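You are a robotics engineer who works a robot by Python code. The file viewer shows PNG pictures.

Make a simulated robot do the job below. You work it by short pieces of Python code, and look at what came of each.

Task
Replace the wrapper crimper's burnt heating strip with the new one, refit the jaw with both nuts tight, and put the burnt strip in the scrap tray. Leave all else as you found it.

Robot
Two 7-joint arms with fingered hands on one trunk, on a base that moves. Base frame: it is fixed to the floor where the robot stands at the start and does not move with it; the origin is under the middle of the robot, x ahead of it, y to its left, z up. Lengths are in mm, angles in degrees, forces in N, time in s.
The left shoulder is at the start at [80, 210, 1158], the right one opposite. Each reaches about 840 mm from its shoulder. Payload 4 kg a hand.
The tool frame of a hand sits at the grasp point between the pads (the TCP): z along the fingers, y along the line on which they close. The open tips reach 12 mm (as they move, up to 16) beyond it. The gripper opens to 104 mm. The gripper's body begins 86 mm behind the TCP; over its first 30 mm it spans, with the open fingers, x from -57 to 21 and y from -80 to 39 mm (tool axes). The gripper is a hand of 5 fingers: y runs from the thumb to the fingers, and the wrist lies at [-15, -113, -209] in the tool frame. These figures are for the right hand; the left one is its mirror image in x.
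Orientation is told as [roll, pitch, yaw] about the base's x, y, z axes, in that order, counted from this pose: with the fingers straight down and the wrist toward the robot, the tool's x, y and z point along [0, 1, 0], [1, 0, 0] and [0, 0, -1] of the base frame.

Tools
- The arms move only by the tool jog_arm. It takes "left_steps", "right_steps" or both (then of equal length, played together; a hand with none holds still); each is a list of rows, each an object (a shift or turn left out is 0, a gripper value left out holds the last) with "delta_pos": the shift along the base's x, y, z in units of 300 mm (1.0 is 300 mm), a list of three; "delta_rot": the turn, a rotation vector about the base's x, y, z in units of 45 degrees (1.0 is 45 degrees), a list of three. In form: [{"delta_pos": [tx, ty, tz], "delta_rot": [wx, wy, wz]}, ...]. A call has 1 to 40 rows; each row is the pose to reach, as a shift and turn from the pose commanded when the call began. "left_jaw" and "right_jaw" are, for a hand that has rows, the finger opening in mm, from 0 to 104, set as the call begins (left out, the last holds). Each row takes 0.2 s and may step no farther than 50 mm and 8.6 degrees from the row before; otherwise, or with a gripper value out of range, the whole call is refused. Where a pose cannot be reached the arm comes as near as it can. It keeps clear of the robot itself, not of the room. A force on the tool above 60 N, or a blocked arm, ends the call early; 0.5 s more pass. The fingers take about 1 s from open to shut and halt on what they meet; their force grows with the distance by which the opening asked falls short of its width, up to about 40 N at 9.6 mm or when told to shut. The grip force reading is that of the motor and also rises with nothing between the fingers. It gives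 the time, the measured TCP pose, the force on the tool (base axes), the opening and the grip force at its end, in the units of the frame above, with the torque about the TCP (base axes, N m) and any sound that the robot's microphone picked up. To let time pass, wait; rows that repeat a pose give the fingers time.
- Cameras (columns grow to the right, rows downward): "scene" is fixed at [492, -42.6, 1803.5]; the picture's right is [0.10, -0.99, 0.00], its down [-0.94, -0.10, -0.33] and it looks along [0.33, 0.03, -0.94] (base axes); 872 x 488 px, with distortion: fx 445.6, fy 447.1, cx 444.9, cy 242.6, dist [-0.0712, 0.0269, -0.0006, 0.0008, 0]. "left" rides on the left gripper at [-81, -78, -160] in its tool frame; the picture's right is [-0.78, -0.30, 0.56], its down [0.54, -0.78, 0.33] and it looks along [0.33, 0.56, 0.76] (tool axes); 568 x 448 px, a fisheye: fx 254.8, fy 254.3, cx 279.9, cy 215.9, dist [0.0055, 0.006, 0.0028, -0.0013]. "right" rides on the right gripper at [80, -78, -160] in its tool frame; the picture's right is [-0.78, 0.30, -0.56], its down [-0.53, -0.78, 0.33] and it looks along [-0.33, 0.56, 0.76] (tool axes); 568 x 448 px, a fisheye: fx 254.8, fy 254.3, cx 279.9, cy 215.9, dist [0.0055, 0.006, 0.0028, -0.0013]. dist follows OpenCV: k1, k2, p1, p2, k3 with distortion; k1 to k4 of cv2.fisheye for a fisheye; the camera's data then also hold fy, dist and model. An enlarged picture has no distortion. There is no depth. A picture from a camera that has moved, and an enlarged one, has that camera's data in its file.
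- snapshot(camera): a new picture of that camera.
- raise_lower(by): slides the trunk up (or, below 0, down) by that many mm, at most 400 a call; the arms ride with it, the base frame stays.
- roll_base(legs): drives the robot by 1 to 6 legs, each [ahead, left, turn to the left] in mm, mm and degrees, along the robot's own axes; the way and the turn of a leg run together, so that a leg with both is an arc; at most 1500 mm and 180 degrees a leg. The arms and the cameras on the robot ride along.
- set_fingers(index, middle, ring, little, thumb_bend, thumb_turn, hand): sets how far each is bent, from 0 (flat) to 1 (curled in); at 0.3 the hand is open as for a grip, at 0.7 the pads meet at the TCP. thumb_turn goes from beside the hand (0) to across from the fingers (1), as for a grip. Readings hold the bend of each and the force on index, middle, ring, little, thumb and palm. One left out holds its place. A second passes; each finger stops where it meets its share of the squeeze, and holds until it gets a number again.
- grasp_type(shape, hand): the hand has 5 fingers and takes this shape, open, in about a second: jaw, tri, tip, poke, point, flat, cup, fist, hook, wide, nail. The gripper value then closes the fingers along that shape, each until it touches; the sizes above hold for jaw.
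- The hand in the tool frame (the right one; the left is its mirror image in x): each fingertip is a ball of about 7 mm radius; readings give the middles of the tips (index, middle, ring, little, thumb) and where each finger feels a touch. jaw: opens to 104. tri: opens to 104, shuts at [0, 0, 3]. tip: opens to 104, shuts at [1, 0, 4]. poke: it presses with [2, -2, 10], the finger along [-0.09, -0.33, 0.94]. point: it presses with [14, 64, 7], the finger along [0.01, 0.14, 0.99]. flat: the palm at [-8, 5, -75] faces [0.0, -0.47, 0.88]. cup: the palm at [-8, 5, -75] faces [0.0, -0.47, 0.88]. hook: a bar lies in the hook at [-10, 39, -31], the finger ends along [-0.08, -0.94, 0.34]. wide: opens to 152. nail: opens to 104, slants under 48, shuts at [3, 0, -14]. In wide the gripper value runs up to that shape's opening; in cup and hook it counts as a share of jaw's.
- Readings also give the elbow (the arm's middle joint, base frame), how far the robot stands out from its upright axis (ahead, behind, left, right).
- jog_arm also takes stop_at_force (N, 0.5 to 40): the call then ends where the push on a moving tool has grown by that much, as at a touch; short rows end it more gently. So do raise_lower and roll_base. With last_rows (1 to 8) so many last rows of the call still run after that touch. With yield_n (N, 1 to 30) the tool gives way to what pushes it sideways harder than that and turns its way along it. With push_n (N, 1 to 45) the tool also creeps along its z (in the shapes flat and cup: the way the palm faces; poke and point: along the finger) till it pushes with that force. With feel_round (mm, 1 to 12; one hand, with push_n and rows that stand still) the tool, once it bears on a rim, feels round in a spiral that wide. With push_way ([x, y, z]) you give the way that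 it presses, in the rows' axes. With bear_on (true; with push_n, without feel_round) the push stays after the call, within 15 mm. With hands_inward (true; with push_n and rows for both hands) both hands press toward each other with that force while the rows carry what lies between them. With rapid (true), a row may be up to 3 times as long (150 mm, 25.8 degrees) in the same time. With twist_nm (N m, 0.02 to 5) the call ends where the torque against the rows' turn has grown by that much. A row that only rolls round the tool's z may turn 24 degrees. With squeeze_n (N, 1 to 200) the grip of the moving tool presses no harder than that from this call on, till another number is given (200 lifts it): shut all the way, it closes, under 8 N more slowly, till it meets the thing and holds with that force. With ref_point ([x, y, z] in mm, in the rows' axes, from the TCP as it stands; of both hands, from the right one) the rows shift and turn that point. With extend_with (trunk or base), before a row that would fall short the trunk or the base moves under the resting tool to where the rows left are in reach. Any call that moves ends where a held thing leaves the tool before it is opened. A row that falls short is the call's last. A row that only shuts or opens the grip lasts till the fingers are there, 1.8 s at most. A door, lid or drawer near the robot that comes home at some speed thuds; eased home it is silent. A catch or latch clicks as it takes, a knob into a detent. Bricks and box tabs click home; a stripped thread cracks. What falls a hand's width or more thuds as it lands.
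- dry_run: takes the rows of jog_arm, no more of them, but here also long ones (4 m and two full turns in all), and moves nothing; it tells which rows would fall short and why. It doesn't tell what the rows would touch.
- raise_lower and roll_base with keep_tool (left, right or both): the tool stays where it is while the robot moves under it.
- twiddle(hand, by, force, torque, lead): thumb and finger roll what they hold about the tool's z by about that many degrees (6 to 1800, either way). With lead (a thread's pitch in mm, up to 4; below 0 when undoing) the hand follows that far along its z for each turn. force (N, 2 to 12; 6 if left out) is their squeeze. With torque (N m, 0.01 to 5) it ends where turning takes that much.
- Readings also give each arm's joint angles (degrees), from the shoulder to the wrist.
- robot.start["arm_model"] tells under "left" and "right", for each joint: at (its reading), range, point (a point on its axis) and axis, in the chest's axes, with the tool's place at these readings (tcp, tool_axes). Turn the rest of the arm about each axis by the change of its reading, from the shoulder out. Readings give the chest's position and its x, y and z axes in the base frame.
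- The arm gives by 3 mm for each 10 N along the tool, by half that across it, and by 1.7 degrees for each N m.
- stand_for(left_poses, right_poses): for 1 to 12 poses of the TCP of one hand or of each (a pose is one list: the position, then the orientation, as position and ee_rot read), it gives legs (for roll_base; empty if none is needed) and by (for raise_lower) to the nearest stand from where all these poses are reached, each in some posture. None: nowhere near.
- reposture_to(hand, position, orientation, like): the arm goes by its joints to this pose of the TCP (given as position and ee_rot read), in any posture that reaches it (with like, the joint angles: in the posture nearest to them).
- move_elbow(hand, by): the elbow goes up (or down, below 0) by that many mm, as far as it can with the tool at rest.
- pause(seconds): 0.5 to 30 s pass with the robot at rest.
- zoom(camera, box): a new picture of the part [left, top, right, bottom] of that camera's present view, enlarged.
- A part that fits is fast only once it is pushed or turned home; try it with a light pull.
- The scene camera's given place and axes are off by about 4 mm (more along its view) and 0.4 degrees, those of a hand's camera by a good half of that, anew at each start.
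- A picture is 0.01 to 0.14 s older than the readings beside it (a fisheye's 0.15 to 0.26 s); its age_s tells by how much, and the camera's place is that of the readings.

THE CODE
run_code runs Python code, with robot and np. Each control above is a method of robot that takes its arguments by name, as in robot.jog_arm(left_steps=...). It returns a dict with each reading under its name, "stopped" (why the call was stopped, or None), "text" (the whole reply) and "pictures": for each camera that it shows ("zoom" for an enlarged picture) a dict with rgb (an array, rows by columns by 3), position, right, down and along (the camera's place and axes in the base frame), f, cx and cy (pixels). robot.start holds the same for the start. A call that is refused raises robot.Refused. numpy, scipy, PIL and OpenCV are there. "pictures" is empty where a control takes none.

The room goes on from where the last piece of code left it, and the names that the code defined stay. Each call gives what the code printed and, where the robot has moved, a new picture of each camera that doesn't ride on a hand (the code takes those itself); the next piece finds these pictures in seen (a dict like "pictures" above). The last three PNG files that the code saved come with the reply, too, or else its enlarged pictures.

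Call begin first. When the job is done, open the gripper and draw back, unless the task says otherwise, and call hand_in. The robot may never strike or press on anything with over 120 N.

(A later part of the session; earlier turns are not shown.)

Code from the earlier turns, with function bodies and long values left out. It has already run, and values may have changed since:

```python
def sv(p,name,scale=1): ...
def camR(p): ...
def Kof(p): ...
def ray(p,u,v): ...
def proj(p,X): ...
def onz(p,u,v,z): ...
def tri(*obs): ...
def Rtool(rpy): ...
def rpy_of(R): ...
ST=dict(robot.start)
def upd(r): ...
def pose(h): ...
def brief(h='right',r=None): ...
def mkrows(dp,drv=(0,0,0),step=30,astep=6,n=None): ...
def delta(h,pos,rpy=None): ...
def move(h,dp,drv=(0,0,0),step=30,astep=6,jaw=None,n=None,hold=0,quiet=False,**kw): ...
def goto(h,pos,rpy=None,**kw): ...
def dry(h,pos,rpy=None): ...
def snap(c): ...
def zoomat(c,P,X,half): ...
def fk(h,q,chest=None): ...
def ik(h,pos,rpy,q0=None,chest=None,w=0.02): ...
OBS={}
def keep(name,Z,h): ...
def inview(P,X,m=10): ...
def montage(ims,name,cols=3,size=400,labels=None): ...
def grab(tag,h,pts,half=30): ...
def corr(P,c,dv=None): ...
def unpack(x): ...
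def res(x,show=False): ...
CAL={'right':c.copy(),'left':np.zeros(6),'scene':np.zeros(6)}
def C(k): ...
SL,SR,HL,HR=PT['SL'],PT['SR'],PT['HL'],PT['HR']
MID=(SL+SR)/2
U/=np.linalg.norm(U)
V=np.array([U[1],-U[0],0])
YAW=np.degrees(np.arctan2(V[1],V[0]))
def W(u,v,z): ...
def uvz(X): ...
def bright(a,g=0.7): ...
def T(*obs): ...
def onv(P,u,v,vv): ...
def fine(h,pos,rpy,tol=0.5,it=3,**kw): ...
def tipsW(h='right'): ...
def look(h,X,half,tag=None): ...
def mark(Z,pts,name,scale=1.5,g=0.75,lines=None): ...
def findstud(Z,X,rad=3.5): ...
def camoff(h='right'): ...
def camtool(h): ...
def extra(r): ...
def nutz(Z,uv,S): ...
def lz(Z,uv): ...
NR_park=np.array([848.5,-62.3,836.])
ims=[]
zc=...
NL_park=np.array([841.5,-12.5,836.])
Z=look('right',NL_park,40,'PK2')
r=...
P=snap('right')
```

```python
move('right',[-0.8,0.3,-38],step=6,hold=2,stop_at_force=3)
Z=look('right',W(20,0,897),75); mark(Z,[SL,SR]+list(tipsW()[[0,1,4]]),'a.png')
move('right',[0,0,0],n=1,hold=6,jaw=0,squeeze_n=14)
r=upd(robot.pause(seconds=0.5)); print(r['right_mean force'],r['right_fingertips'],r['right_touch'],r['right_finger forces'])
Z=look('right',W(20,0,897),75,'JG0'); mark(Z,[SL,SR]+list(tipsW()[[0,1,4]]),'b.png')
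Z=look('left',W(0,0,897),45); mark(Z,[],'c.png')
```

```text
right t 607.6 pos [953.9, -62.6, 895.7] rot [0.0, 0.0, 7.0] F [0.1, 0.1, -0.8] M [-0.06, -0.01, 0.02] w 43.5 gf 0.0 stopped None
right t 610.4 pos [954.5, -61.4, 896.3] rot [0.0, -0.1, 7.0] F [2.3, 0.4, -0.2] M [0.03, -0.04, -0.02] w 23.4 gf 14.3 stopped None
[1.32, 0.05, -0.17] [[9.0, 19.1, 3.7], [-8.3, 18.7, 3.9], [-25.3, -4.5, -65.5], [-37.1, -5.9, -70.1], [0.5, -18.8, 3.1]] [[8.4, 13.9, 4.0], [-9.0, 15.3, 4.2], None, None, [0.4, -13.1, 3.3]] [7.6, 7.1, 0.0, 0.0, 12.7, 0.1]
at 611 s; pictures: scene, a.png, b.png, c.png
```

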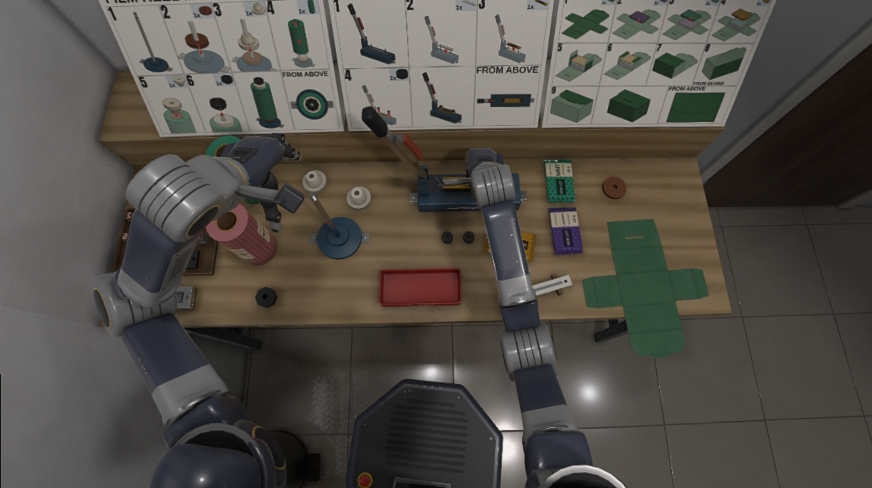

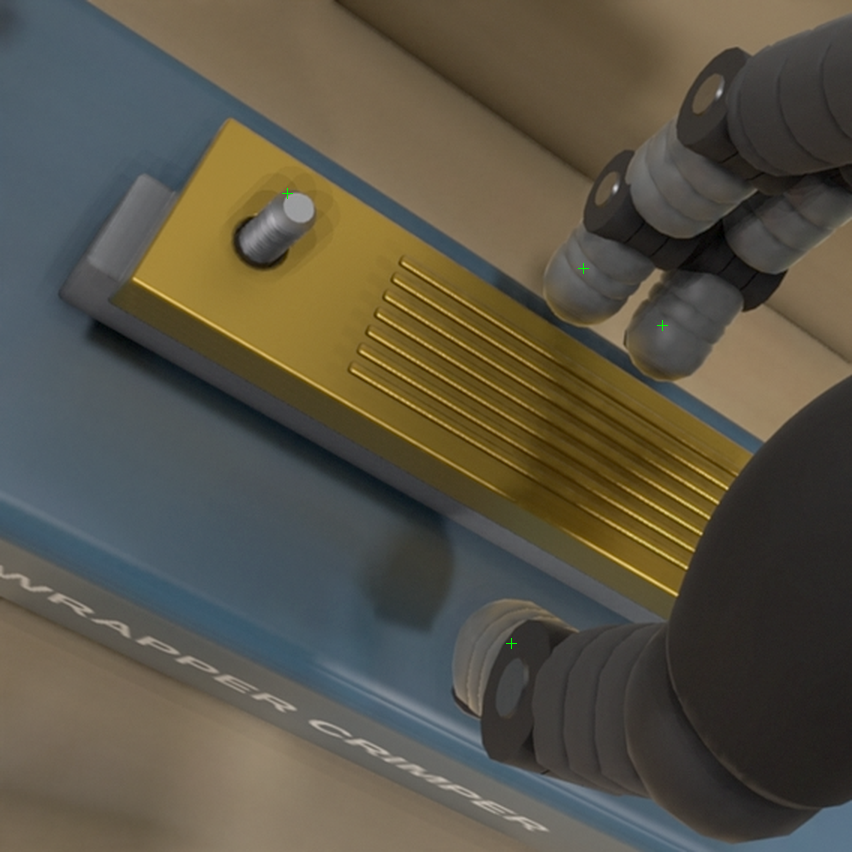

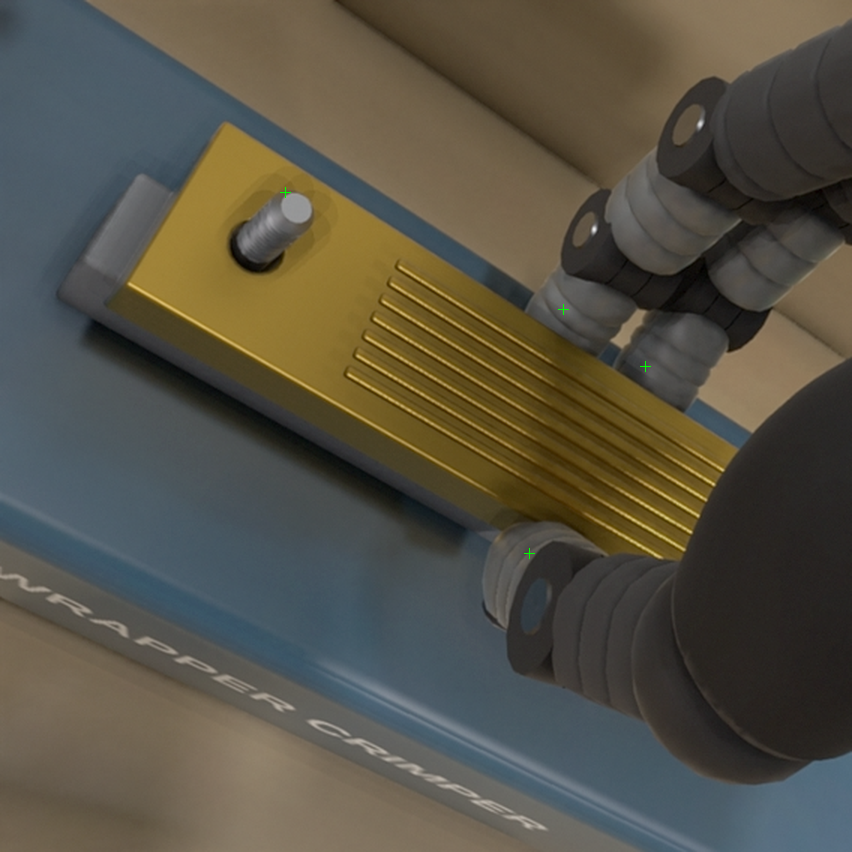

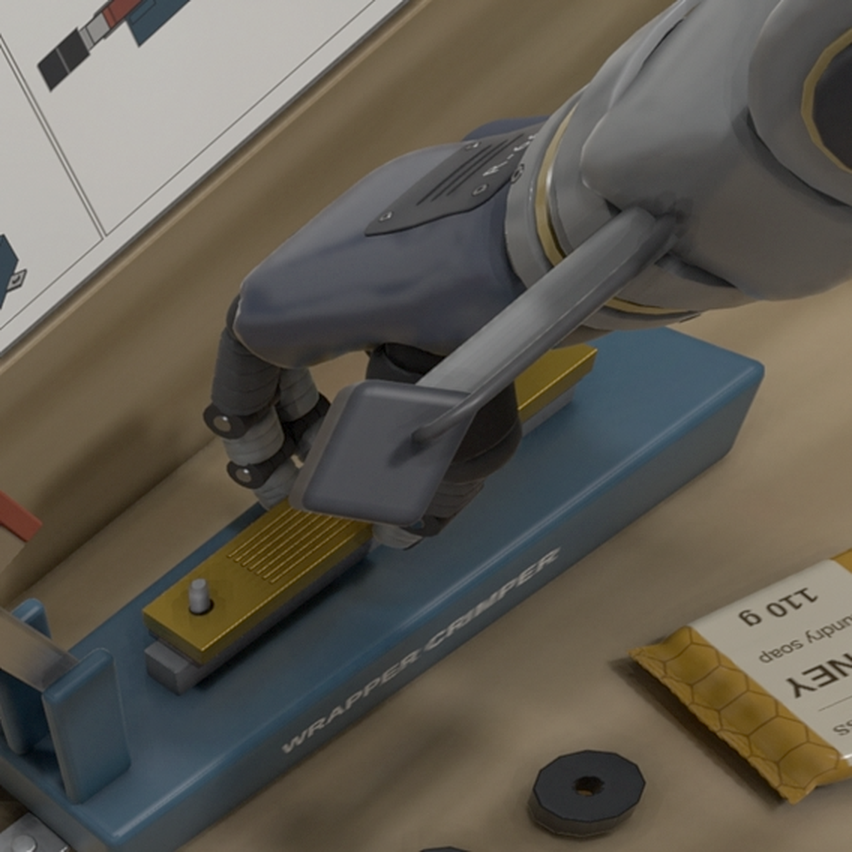

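```python
move('right',[0.7,0.1,0],n=1,hold=2,quiet=True); print(ST.get('right_mean force'))
r=move('right',[0,0,8],step=1.5,hold=3,stop_at_force=8); print(ST.get('right_mean force'))
Z=look('right',W(20,0,897),75); mark(Z,[],'a.png')
if not r['stopped']:
    r=move('right',[0,0,26],step=2.5,hold=3,stop_at_force=5); print(ST.get('right_mean force'))
Z=look('right',W(20,0,910),75,'JG1'); mark(Z,[],'b.png')
Z=look('left',W(0,0,905),45); mark(Z,[],'c.png')
```

```text
[0.79, 0.11, -0.15]
right t 613.5 pos [954.2, -60.9, 902.6] rot [0.0, -0.1, 7.0] F [2.3, -0.4, -4.1] M [0.0, -0.02, 0.02] w 22.4 gf 14.0 stopped None
[1.76, -0.49, -3.95]
right t 616.5 pos [955.6, -60.5, 930.4] rot [0.1, 0.0, 7.0] F [0.1, -0.6, -3.3] M [0.0, 0.01, -0.02] w 22.2 gf 14.5 stopped None
[-0.08, 0.01, -3.26]
at 617 s; pictures: scene, a.png, b.png, c.png
```

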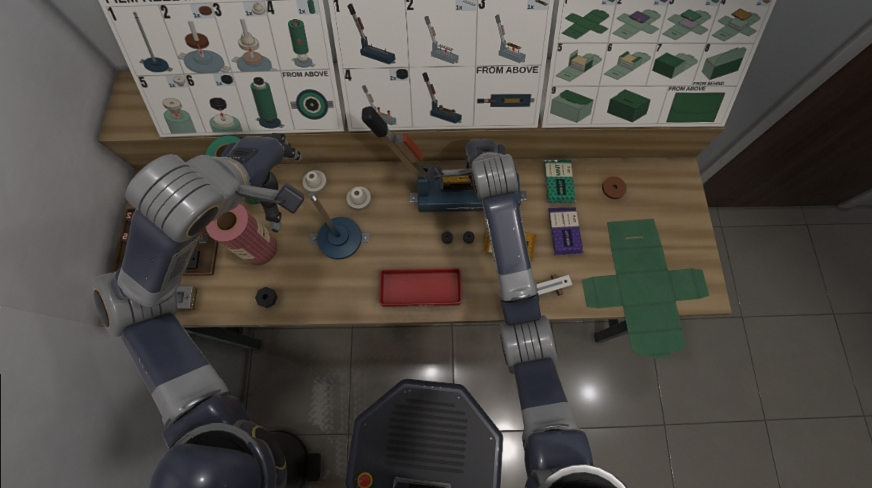

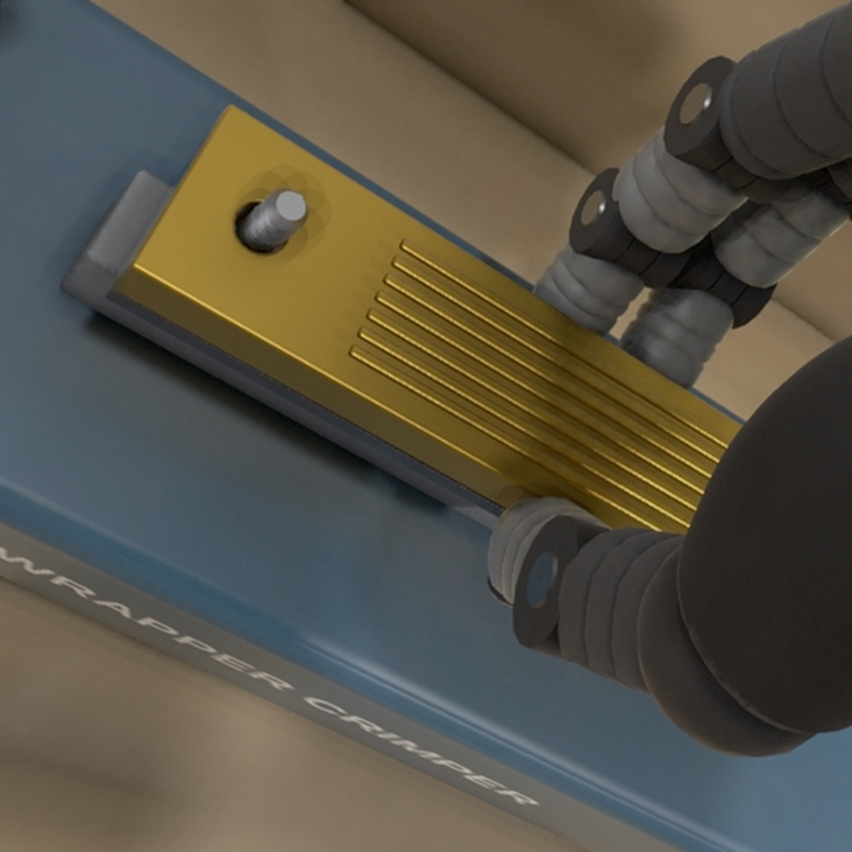

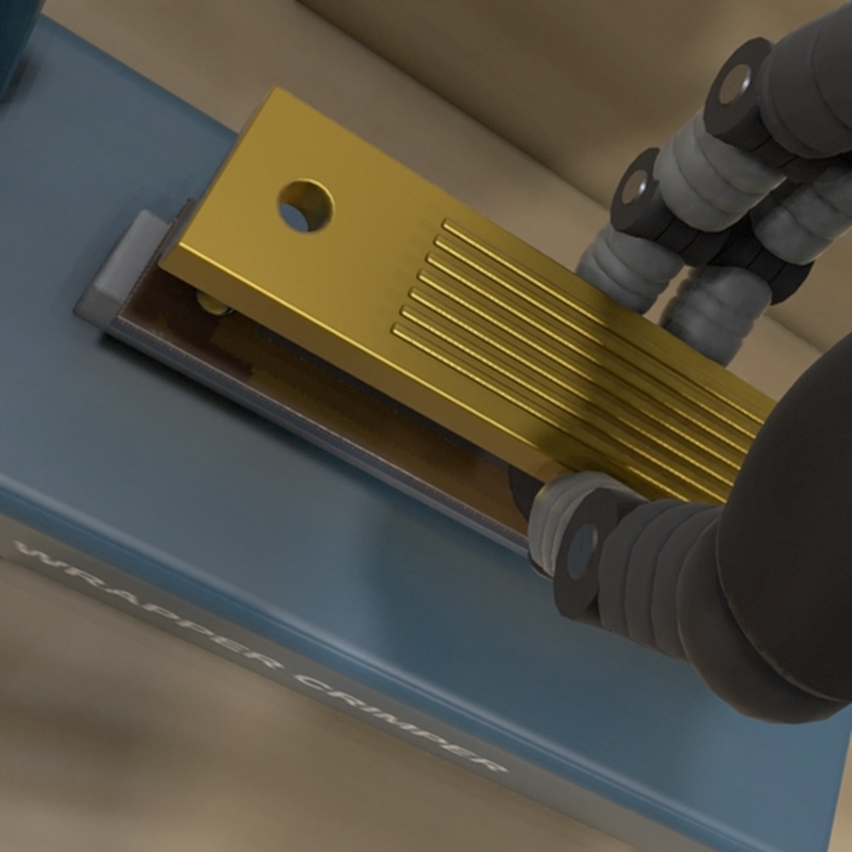

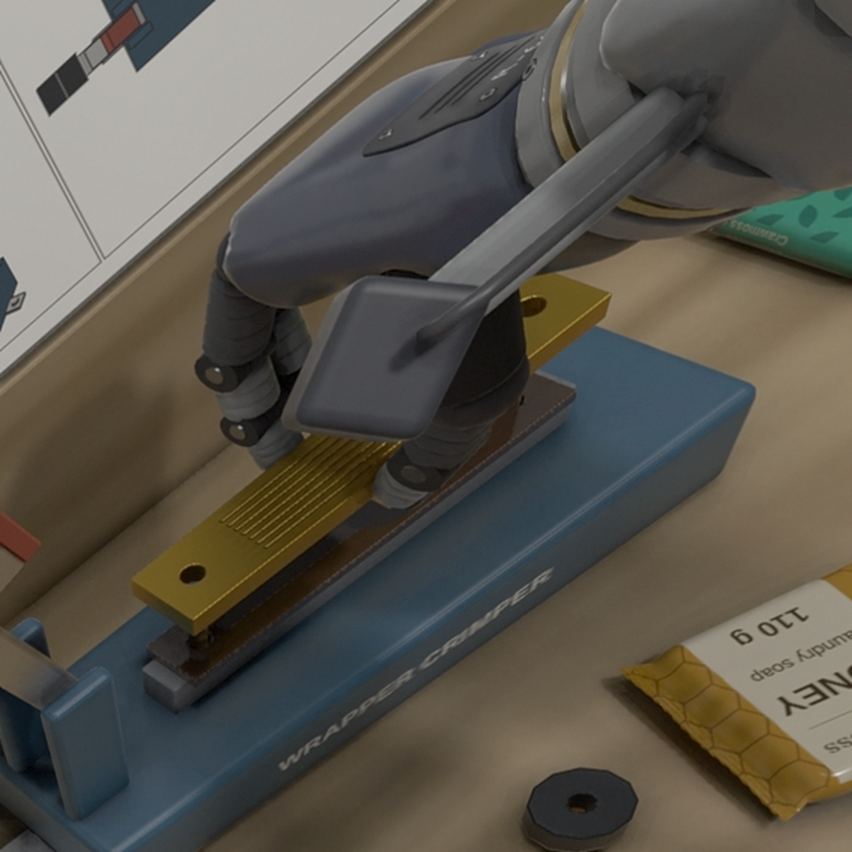

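```python
P=snap('scene'); P['hand']='scene'; Z=keep('S2',zoomat('scene',P,[820,70,820],85),'scene')
def rect(c,yaw,L,Wd,z):
    a=np.radians(yaw); u=np.array([-np.sin(a),np.cos(a),0]); v=np.array([np.cos(a),np.sin(a),0]); c=np.array([c[0],c[1],z])
    return [c+su*L/2*u+sv_*Wd/2*v for su,sv_ in ((1,1),(1,-1),(-1,-1),(-1,1),(1,1))]
mark(Z,[NL_park,NR_park,SL],'a.png',scale=1.3,lines=[rect([826,85],YAW,140,26,820),rect([826,85],YAW,40,90,830)])
```

```text
at 617 s; pictures: a.png
```

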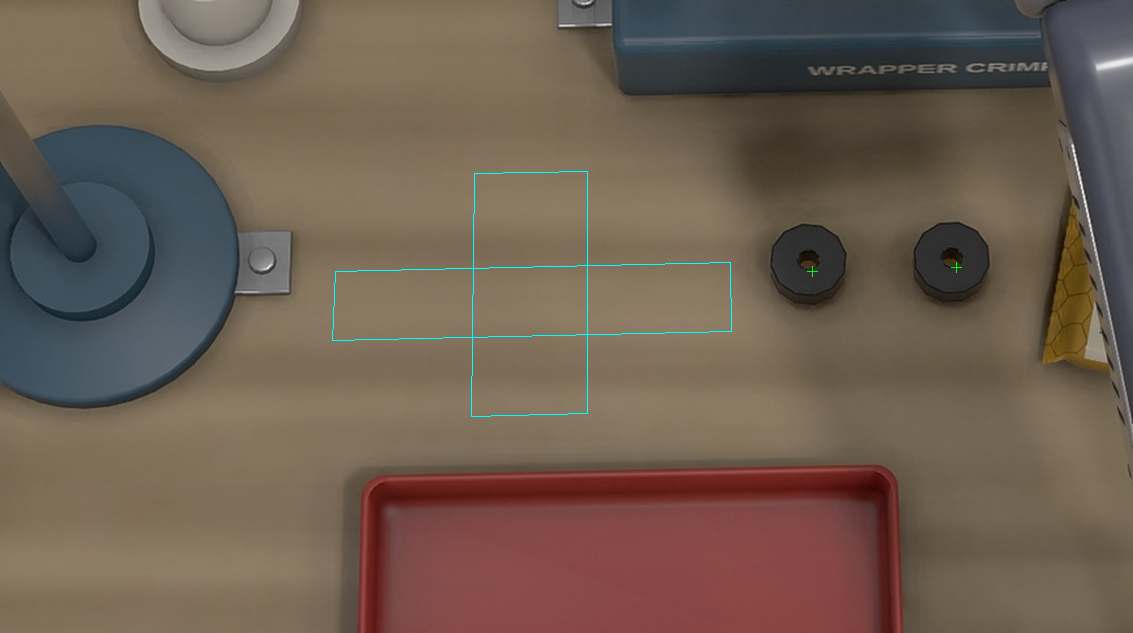

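```python
goto('right',[850,-55,932],[0,0,YAW],step=14,quiet=True)
goto('right',[826,86,885],[0,0,YAW],step=14,quiet=True)
goto('right',[826,86,843],[0,0,YAW],step=10,hold=2)
r=move('right',[0,0,-18],step=1.2,stop_at_force=3.0)
r=upd(robot.pause(seconds=0.5)); print(r['right_mean force'],r['right_fingertips'],r['right_touch'],r['right_finger forces'])
Z=look('right',pose('right')[0]+20*U,80,'JP0'); mark(Z,[],'a.png')
Z=look('left',pose('right')[0],60); mark(Z,[],'b.png')
```

```text
right t 623.3 pos [825.6, 84.3, 843.8] rot [-0.1, 0.0, 7.1] F [0.3, -0.4, -3.6] M [0.01, -0.02, -0.02] w 22.2 gf 13.8 stopped None
right t 626.2 pos [826.1, 86.5, 831.7] rot [-0.1, 0.0, 7.1] F [0.1, -0.1, -1.8] M [-0.02, 0.02, 0.01] w 22.3 gf 13.5 stopped stopped in row 12 (right hand): the force on the tool changed by as much as was asked; the commanded pose now lies on the row's line, as far along as the tool got
[-0.07, 0.16, -2.94] [[8.9, 18.7, 4.1], [-9.0, 19.3, 3.9], [-24.6, -3.9, -66.0], [-37.1, -5.9, -70.1], [1.3, -18.6, 3.4]] [[8.8, 14.4, 3.5], [-8.4, 14.4, 3.8], None, None, [1.1, -13.8, 2.7]] [7.4, 5.6, 0.0, 0.1, 13.1, 0.1]
at 627 s; pictures: scene, a.png, b.png
```

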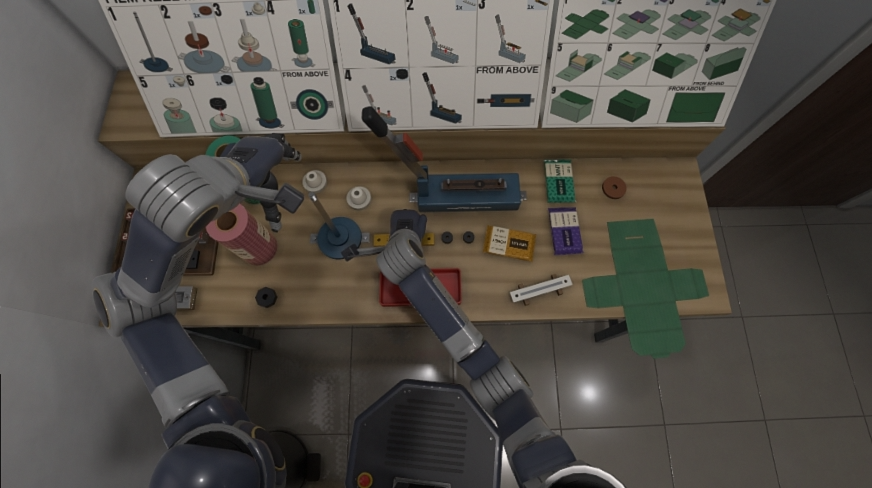

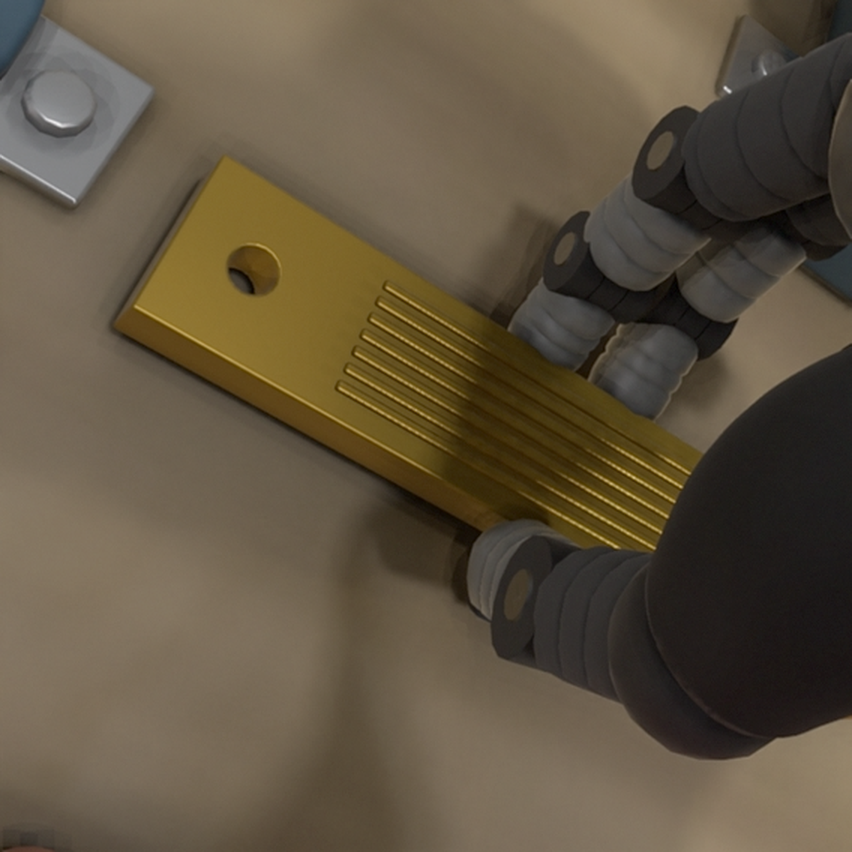

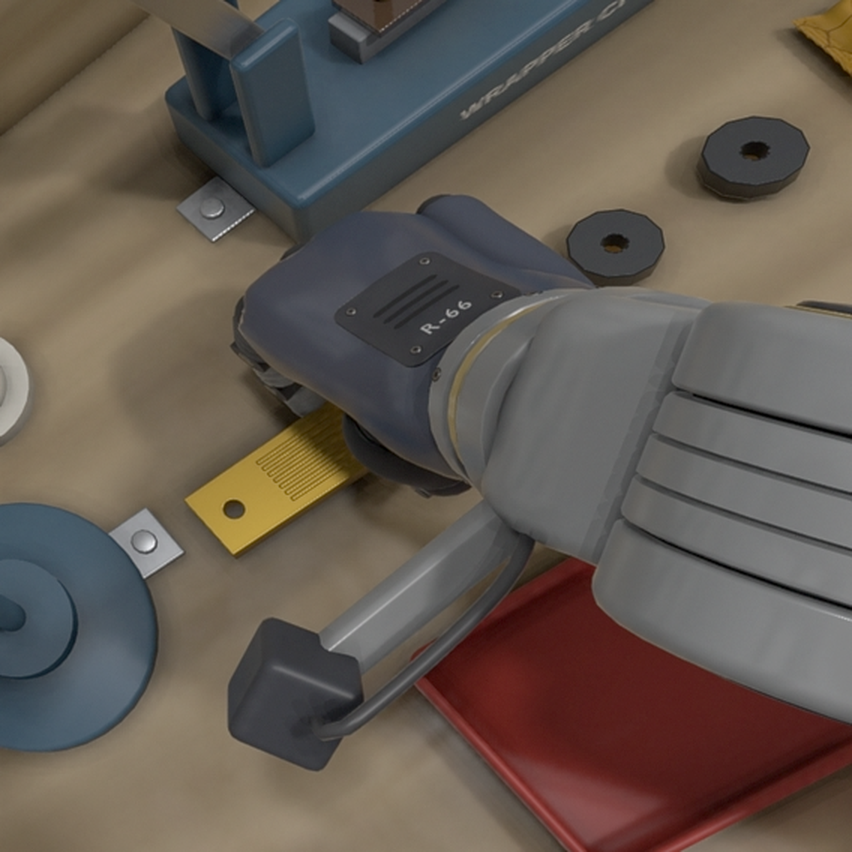

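```python
move('right',[0,0,-1.0],n=1,hold=3,quiet=True); print(ST.get('right_mean force'),ST['right_position'])
r=move('right',[0,0,0],n=1,hold=3,jaw=28); extra(r)
move('right',[0,0,0],n=1,hold=2,jaw=40,quiet=True)
Z=look('right',pose('right')[0]+20*U,80,'JP1'); mark(Z,[],'a.png',scale=1)
move('right',[0,0,45],step=9,quiet=True)
goto('right',[850,-55,950],[0,0,YAW],step=20,quiet=True)
goto('right',[925,-140,965],[0,0,YAW],step=20,hold=2)
Z=look('right',W(0,0,890),85,'B1'); mark(Z,[SL,SR],'b.png')
P=snap('scene'); P['hand']='scene'; Z=keep('S3',zoomat('scene',P,[826,50,820],75),'scene'); mark(Z,[],'c.png',scale=1)
```

```text
[-0.02, 0.46, -2.18] [827.2, 87.9, 831.5]
right t 629.2 pos [827.0, 87.7, 831.4] rot [0.0, -0.1, 7.1] F [-1.0, 0.0, 2.1] M [0.03, -0.05, 0.02] w 30.3 gf 0.1 stopped None
 | stopped: None
right t 636.4 pos [924.1, -141.0, 964.6] rot [-0.1, 0.2, 7.5] F [0.3, -0.1, -0.5] M [0.0, 0.04, 0.0] w 38.6 gf 0.1 stopped None
at 636 s; pictures: scene, a.png, b.png, c.png
```

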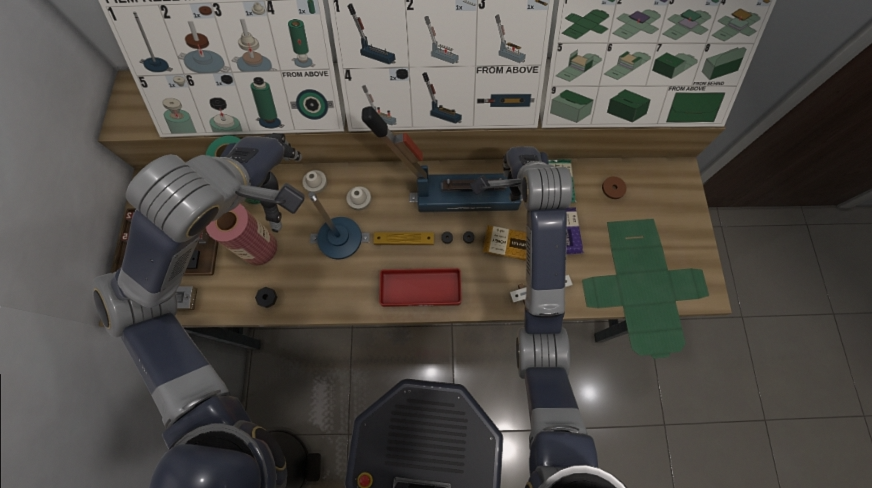

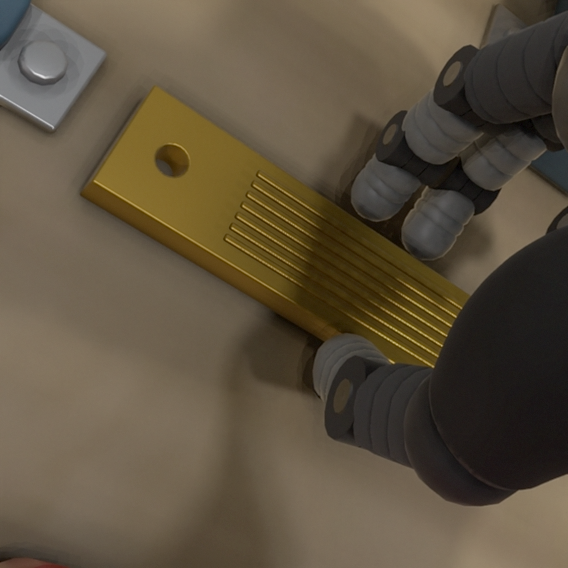

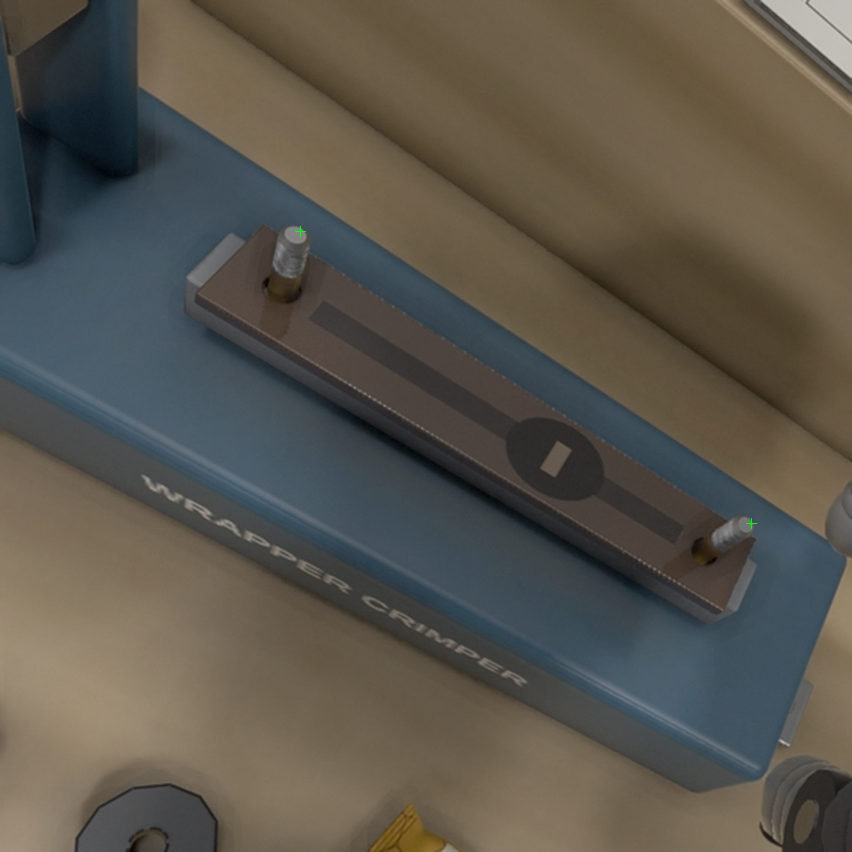

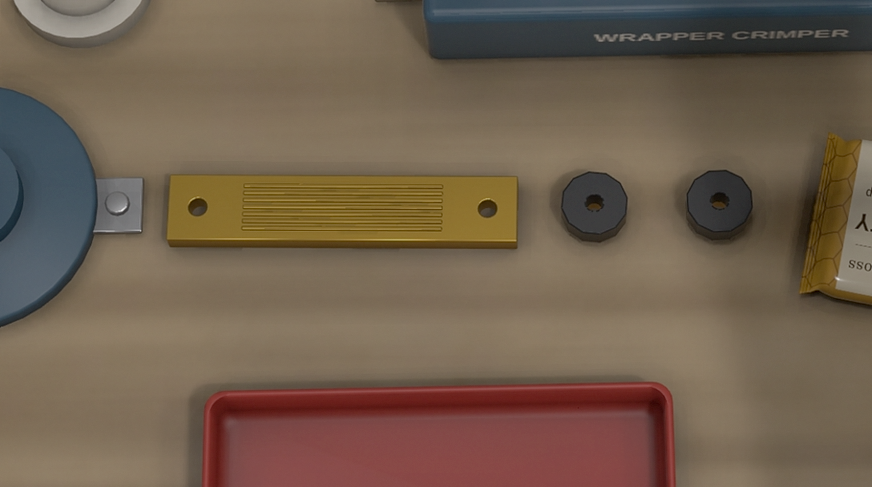

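```python
def localize(Z,picks,prior=1.0):
    # camera shift that makes known points fit their pixels
    Q=corr(Z,CAL[Z['hand']]); A=np.eye(3)/prior**2*0.04; b=np.zeros(3)
    for X,uv in picks:
        o,d=ray(Q,*uv); Pm=np.eye(3)-np.outer(d,d); A+=Pm; b+=Pm@(np.array(X)-o)
    t=np.linalg.solve(A,b); Q['position']=Q['position']+t; return Q,t
Q,t=localize(OBS['B1'],[(SL,np.array([293,233.5])/1.5),(SR,np.array([744.5,523.5])/1.5)]); print(t)
for z in (886.5,887.5,888.5):
    print(z,[uvz(onz(Q,*(np.array(p)/1.5),z))[:2] for p in [(196,294),(267,225),(722,611),(282.5,289),(705,550)]])
goto('right',[MID[0]+1.3,MID[1]+0.3,935],[0,0,YAW],step=15,jaw=40,quiet=True)
goto('right',[MID[0]+1.3,MID[1]+0.3,905],[0,0,YAW],step=8,hold=2)
zs=[]
for d in (-6,-5,-3):
    move('right',[0,0,d],step=3,hold=1,stop_at_force=3); zs.append(pose('right')[0])
zs=np.array(zs)+np.array([[0,0,-8],[0,0,-3],[0,0,0]]); print(zs.mean(0),uvz(zs.mean(0)))
Z=look('right',W(20,0,890),75,'B2'); mark(Z,[SL,SR]+list(tipsW()[[0,1,4]]),'a.png')
```

```text
[ 0.64 -1.11  1.43]
886.5 [array([ 69.5 , -11.38]), array([69.23, 12.67]), array([-70.25, -11.02]), array([57.78,  0.79]), array([-58.84,   1.52])]
887.5 [array([ 69.24, -11.84]), array([68.96, 12.11]), array([-69.93, -11.48]), array([57.57,  0.28]), array([-58.57,   1.01])]
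888.5 [array([ 68.97, -12.3 ]), array([68.7 , 11.55]), array([-69.6 , -11.95]), array([57.35, -0.23]), array([-58.29,   0.49])]
right t 640.1 pos [954.9, -60.8, 905.0] rot [0.2, -0.2, 7.2] F [0.2, 0.0, 0.0] M [-0.02, 0.0, 0.02] w 38.6 gf 0.0 stopped None
right t 640.8 pos [955.5, -59.9, 897.7] rot [0.2, -0.1, 7.2] F [-0.3, 0.5, 0.1] M [-0.01, -0.03, -0.05] w 38.6 gf 0.1 stopped None
right t 641.6 pos [956.2, -60.9, 894.2] rot [0.2, -0.2, 7.2] F [-0.1, -0.1, 0.0] M [0.0, -0.02, 0.01] w 38.6 gf 0.1 stopped None
right t 642.2 pos [954.4, -62.6, 890.5] rot [0.2, -0.2, 7.2] F [-0.2, -0.4, 0.1] M [0.01, -0.03, 0.02] w 38.6 gf 0.0 stopped None
[955.37 -61.13 890.47] [ -0.23   2.05 890.47]
at 642 s; pictures: scene, a.png
```

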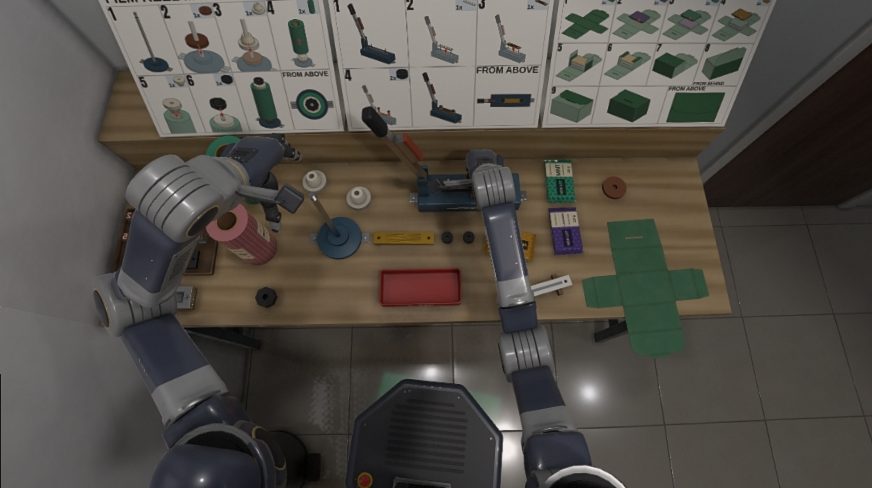

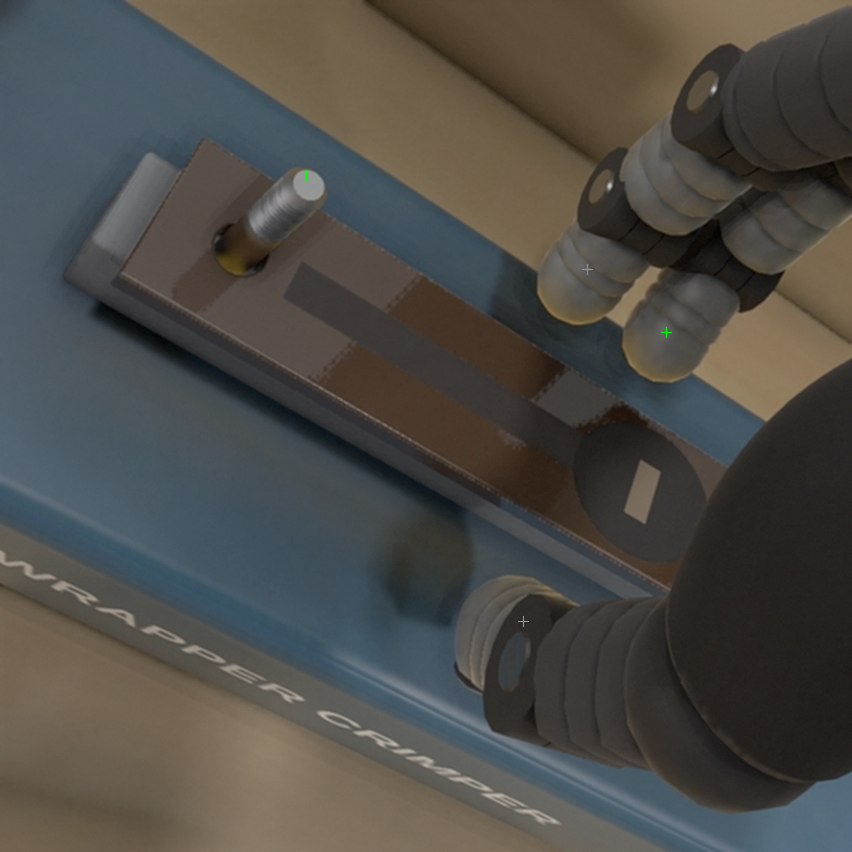

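```python
def feel(t=0.6):
    r=upd(robot.pause(seconds=t)); print('F',r['right_mean force'],'pos',r['right_position'],'w',r['right_gripper_width'],'tips',[r['right_fingertips'][i] for i in (0,1,4)],'touch',r.get('right_touch'),'ff',r['right_finger forces']); return r
move('right',[-0.3,0,-1.6],n=1,hold=1,quiet=True)
move('right',[0,0,0],n=1,hold=8,jaw=0,squeeze_n=7)
feel()
Z=look('right',W(20,0,890),75,'B3'); mark(Z,[SL,SR],'a.png')
Z=look('left',W(0,0,890),40); mark(Z,[],'b.png')
```

```text
right t 645.5 pos [955.8, -61.3, 888.9] rot [0.2, -0.2, 7.2] F [2.8, 0.7, -0.1] M [-0.01, 0.01, -0.02] w 18.9 gf 7.1 stopped None
F [3.31, 0.95, 0.05] pos [955.8, -61.3, 888.9] w 18.9 tips [[9.1, 16.8, 4.6], [-8.9, 17.1, 5.1], [0.2, -17.5, 3.1]] touch [[8.8, 11.3, 4.3], [-8.8, 11.8, 4.6], None, None, [0.2, -12.3, 2.9]] ff [4.5, 4.3, 0.1, 0.0, 5.7, 0.0]
at 646 s; pictures: scene, a.png, b.png
```

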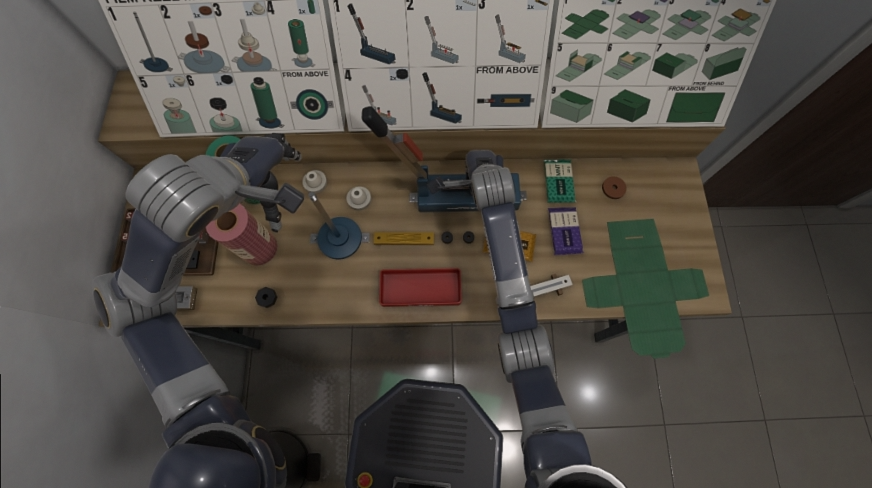

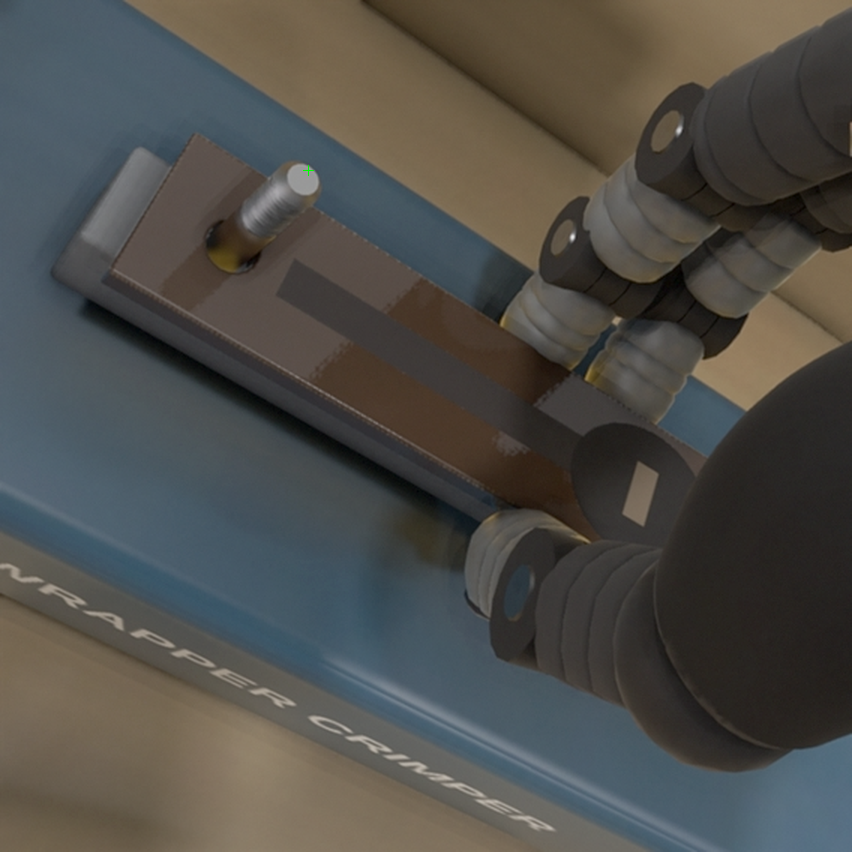

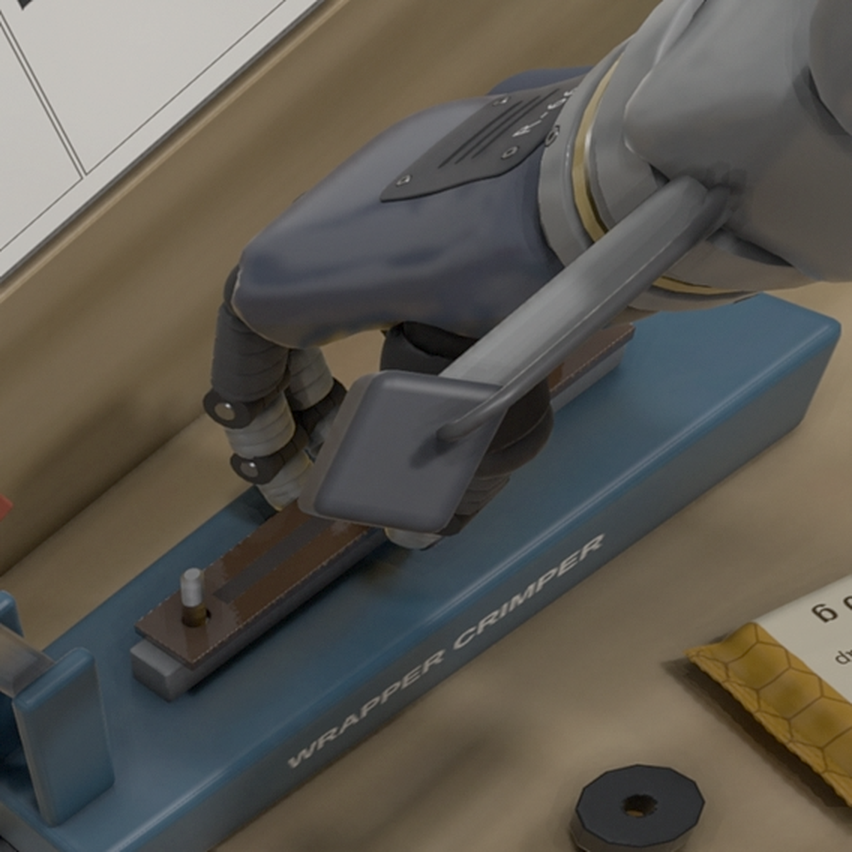

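```python
for i in range(4):
    F=np.array(ST['right_mean force'])
    if abs(F@V)<0.6: break
    move('right',V*np.clip(0.4*(F@V),-1.2,1.2),n=1,hold=1,quiet=True); feel()
r=move('right',[0,0,10],step=1.5,hold=3,stop_at_force=3); feel()
Z=look('right',W(20,0,895),75); mark(Z,[],'a.png')
if not r['stopped']:
    r=move('right',[0,0,30],step=2.5,hold=3,stop_at_force=3); feel()
Z=look('right',W(20,0,915),75,'B4'); mark(Z,[],'b.png')
Z=look('left',W(0,0,905),45); mark(Z,[],'c.png')
```

```text
F [1.84, 0.74, -0.21] pos [956.2, -62.0, 889.1] w 18.8 tips [[9.1, 16.8, 4.6], [-8.6, 17.0, 3.8], [0.2, -17.5, 3.1]] touch [[9.2, 11.3, 3.6], [-9.3, 10.5, 3.5], None, None, [0.4, -13.0, 3.1]] ff [3.5, 4.0, 0.0, 0.0, 6.3, 0.0]
F [0.28, 0.59, -0.18] pos [956.5, -62.3, 889.2] w 18.5 tips [[8.4, 15.7, 4.2], [-8.0, 15.6, 3.1], [0.2, -17.5, 3.1]] touch [[8.5, 11.3, 3.6], [-8.9, 11.3, 3.9], None, None, [0.3, -13.3, 2.7]] ff [3.4, 3.8, 0.1, 0.0, 6.6, 0.0]
right t 650.5 pos [957.7, -61.1, 898.5] rot [0.2, -0.2, 7.2] F [0.8, -0.2, 0.0] M [0.02, -0.01, 0.02] w 18.2 gf 6.9 stopped None
F [0.02, -0.59, -0.57] pos [957.7, -61.1, 898.4] w 17.0 tips [[9.7, 16.8, 3.7], [-8.0, 15.6, 3.1], [1.1, -19.1, 2.6]] touch [[9.5, 11.2, 3.6], [-9.1, 11.1, 3.6], None, None, [1.2, -13.1, 3.2]] ff [3.1, 3.4, 0.0, 0.1, 6.5, 0.0]
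right t 654.3 pos [957.2, -61.9, 928.5] rot [0.2, -0.2, 7.2] F [0.1, -0.2, -0.1] M [-0.03, 0.0, -0.03] w 17.0 gf 6.9 stopped None
F [0.18, 0.12, -0.24] pos [957.2, -61.9, 928.4] w 17.0 tips [[9.7, 16.8, 3.7], [-8.0, 15.6, 3.1], [1.1, -19.1, 2.6]] touch [[9.6, 11.4, 4.3], [-8.8, 11.1, 3.8], None, None, [1.4, -12.7, 2.6]] ff [3.4, 3.9, 0.1, 0.1, 7.1, 0.0]
at 655 s; pictures: scene, a.png, b.png, c.png
```

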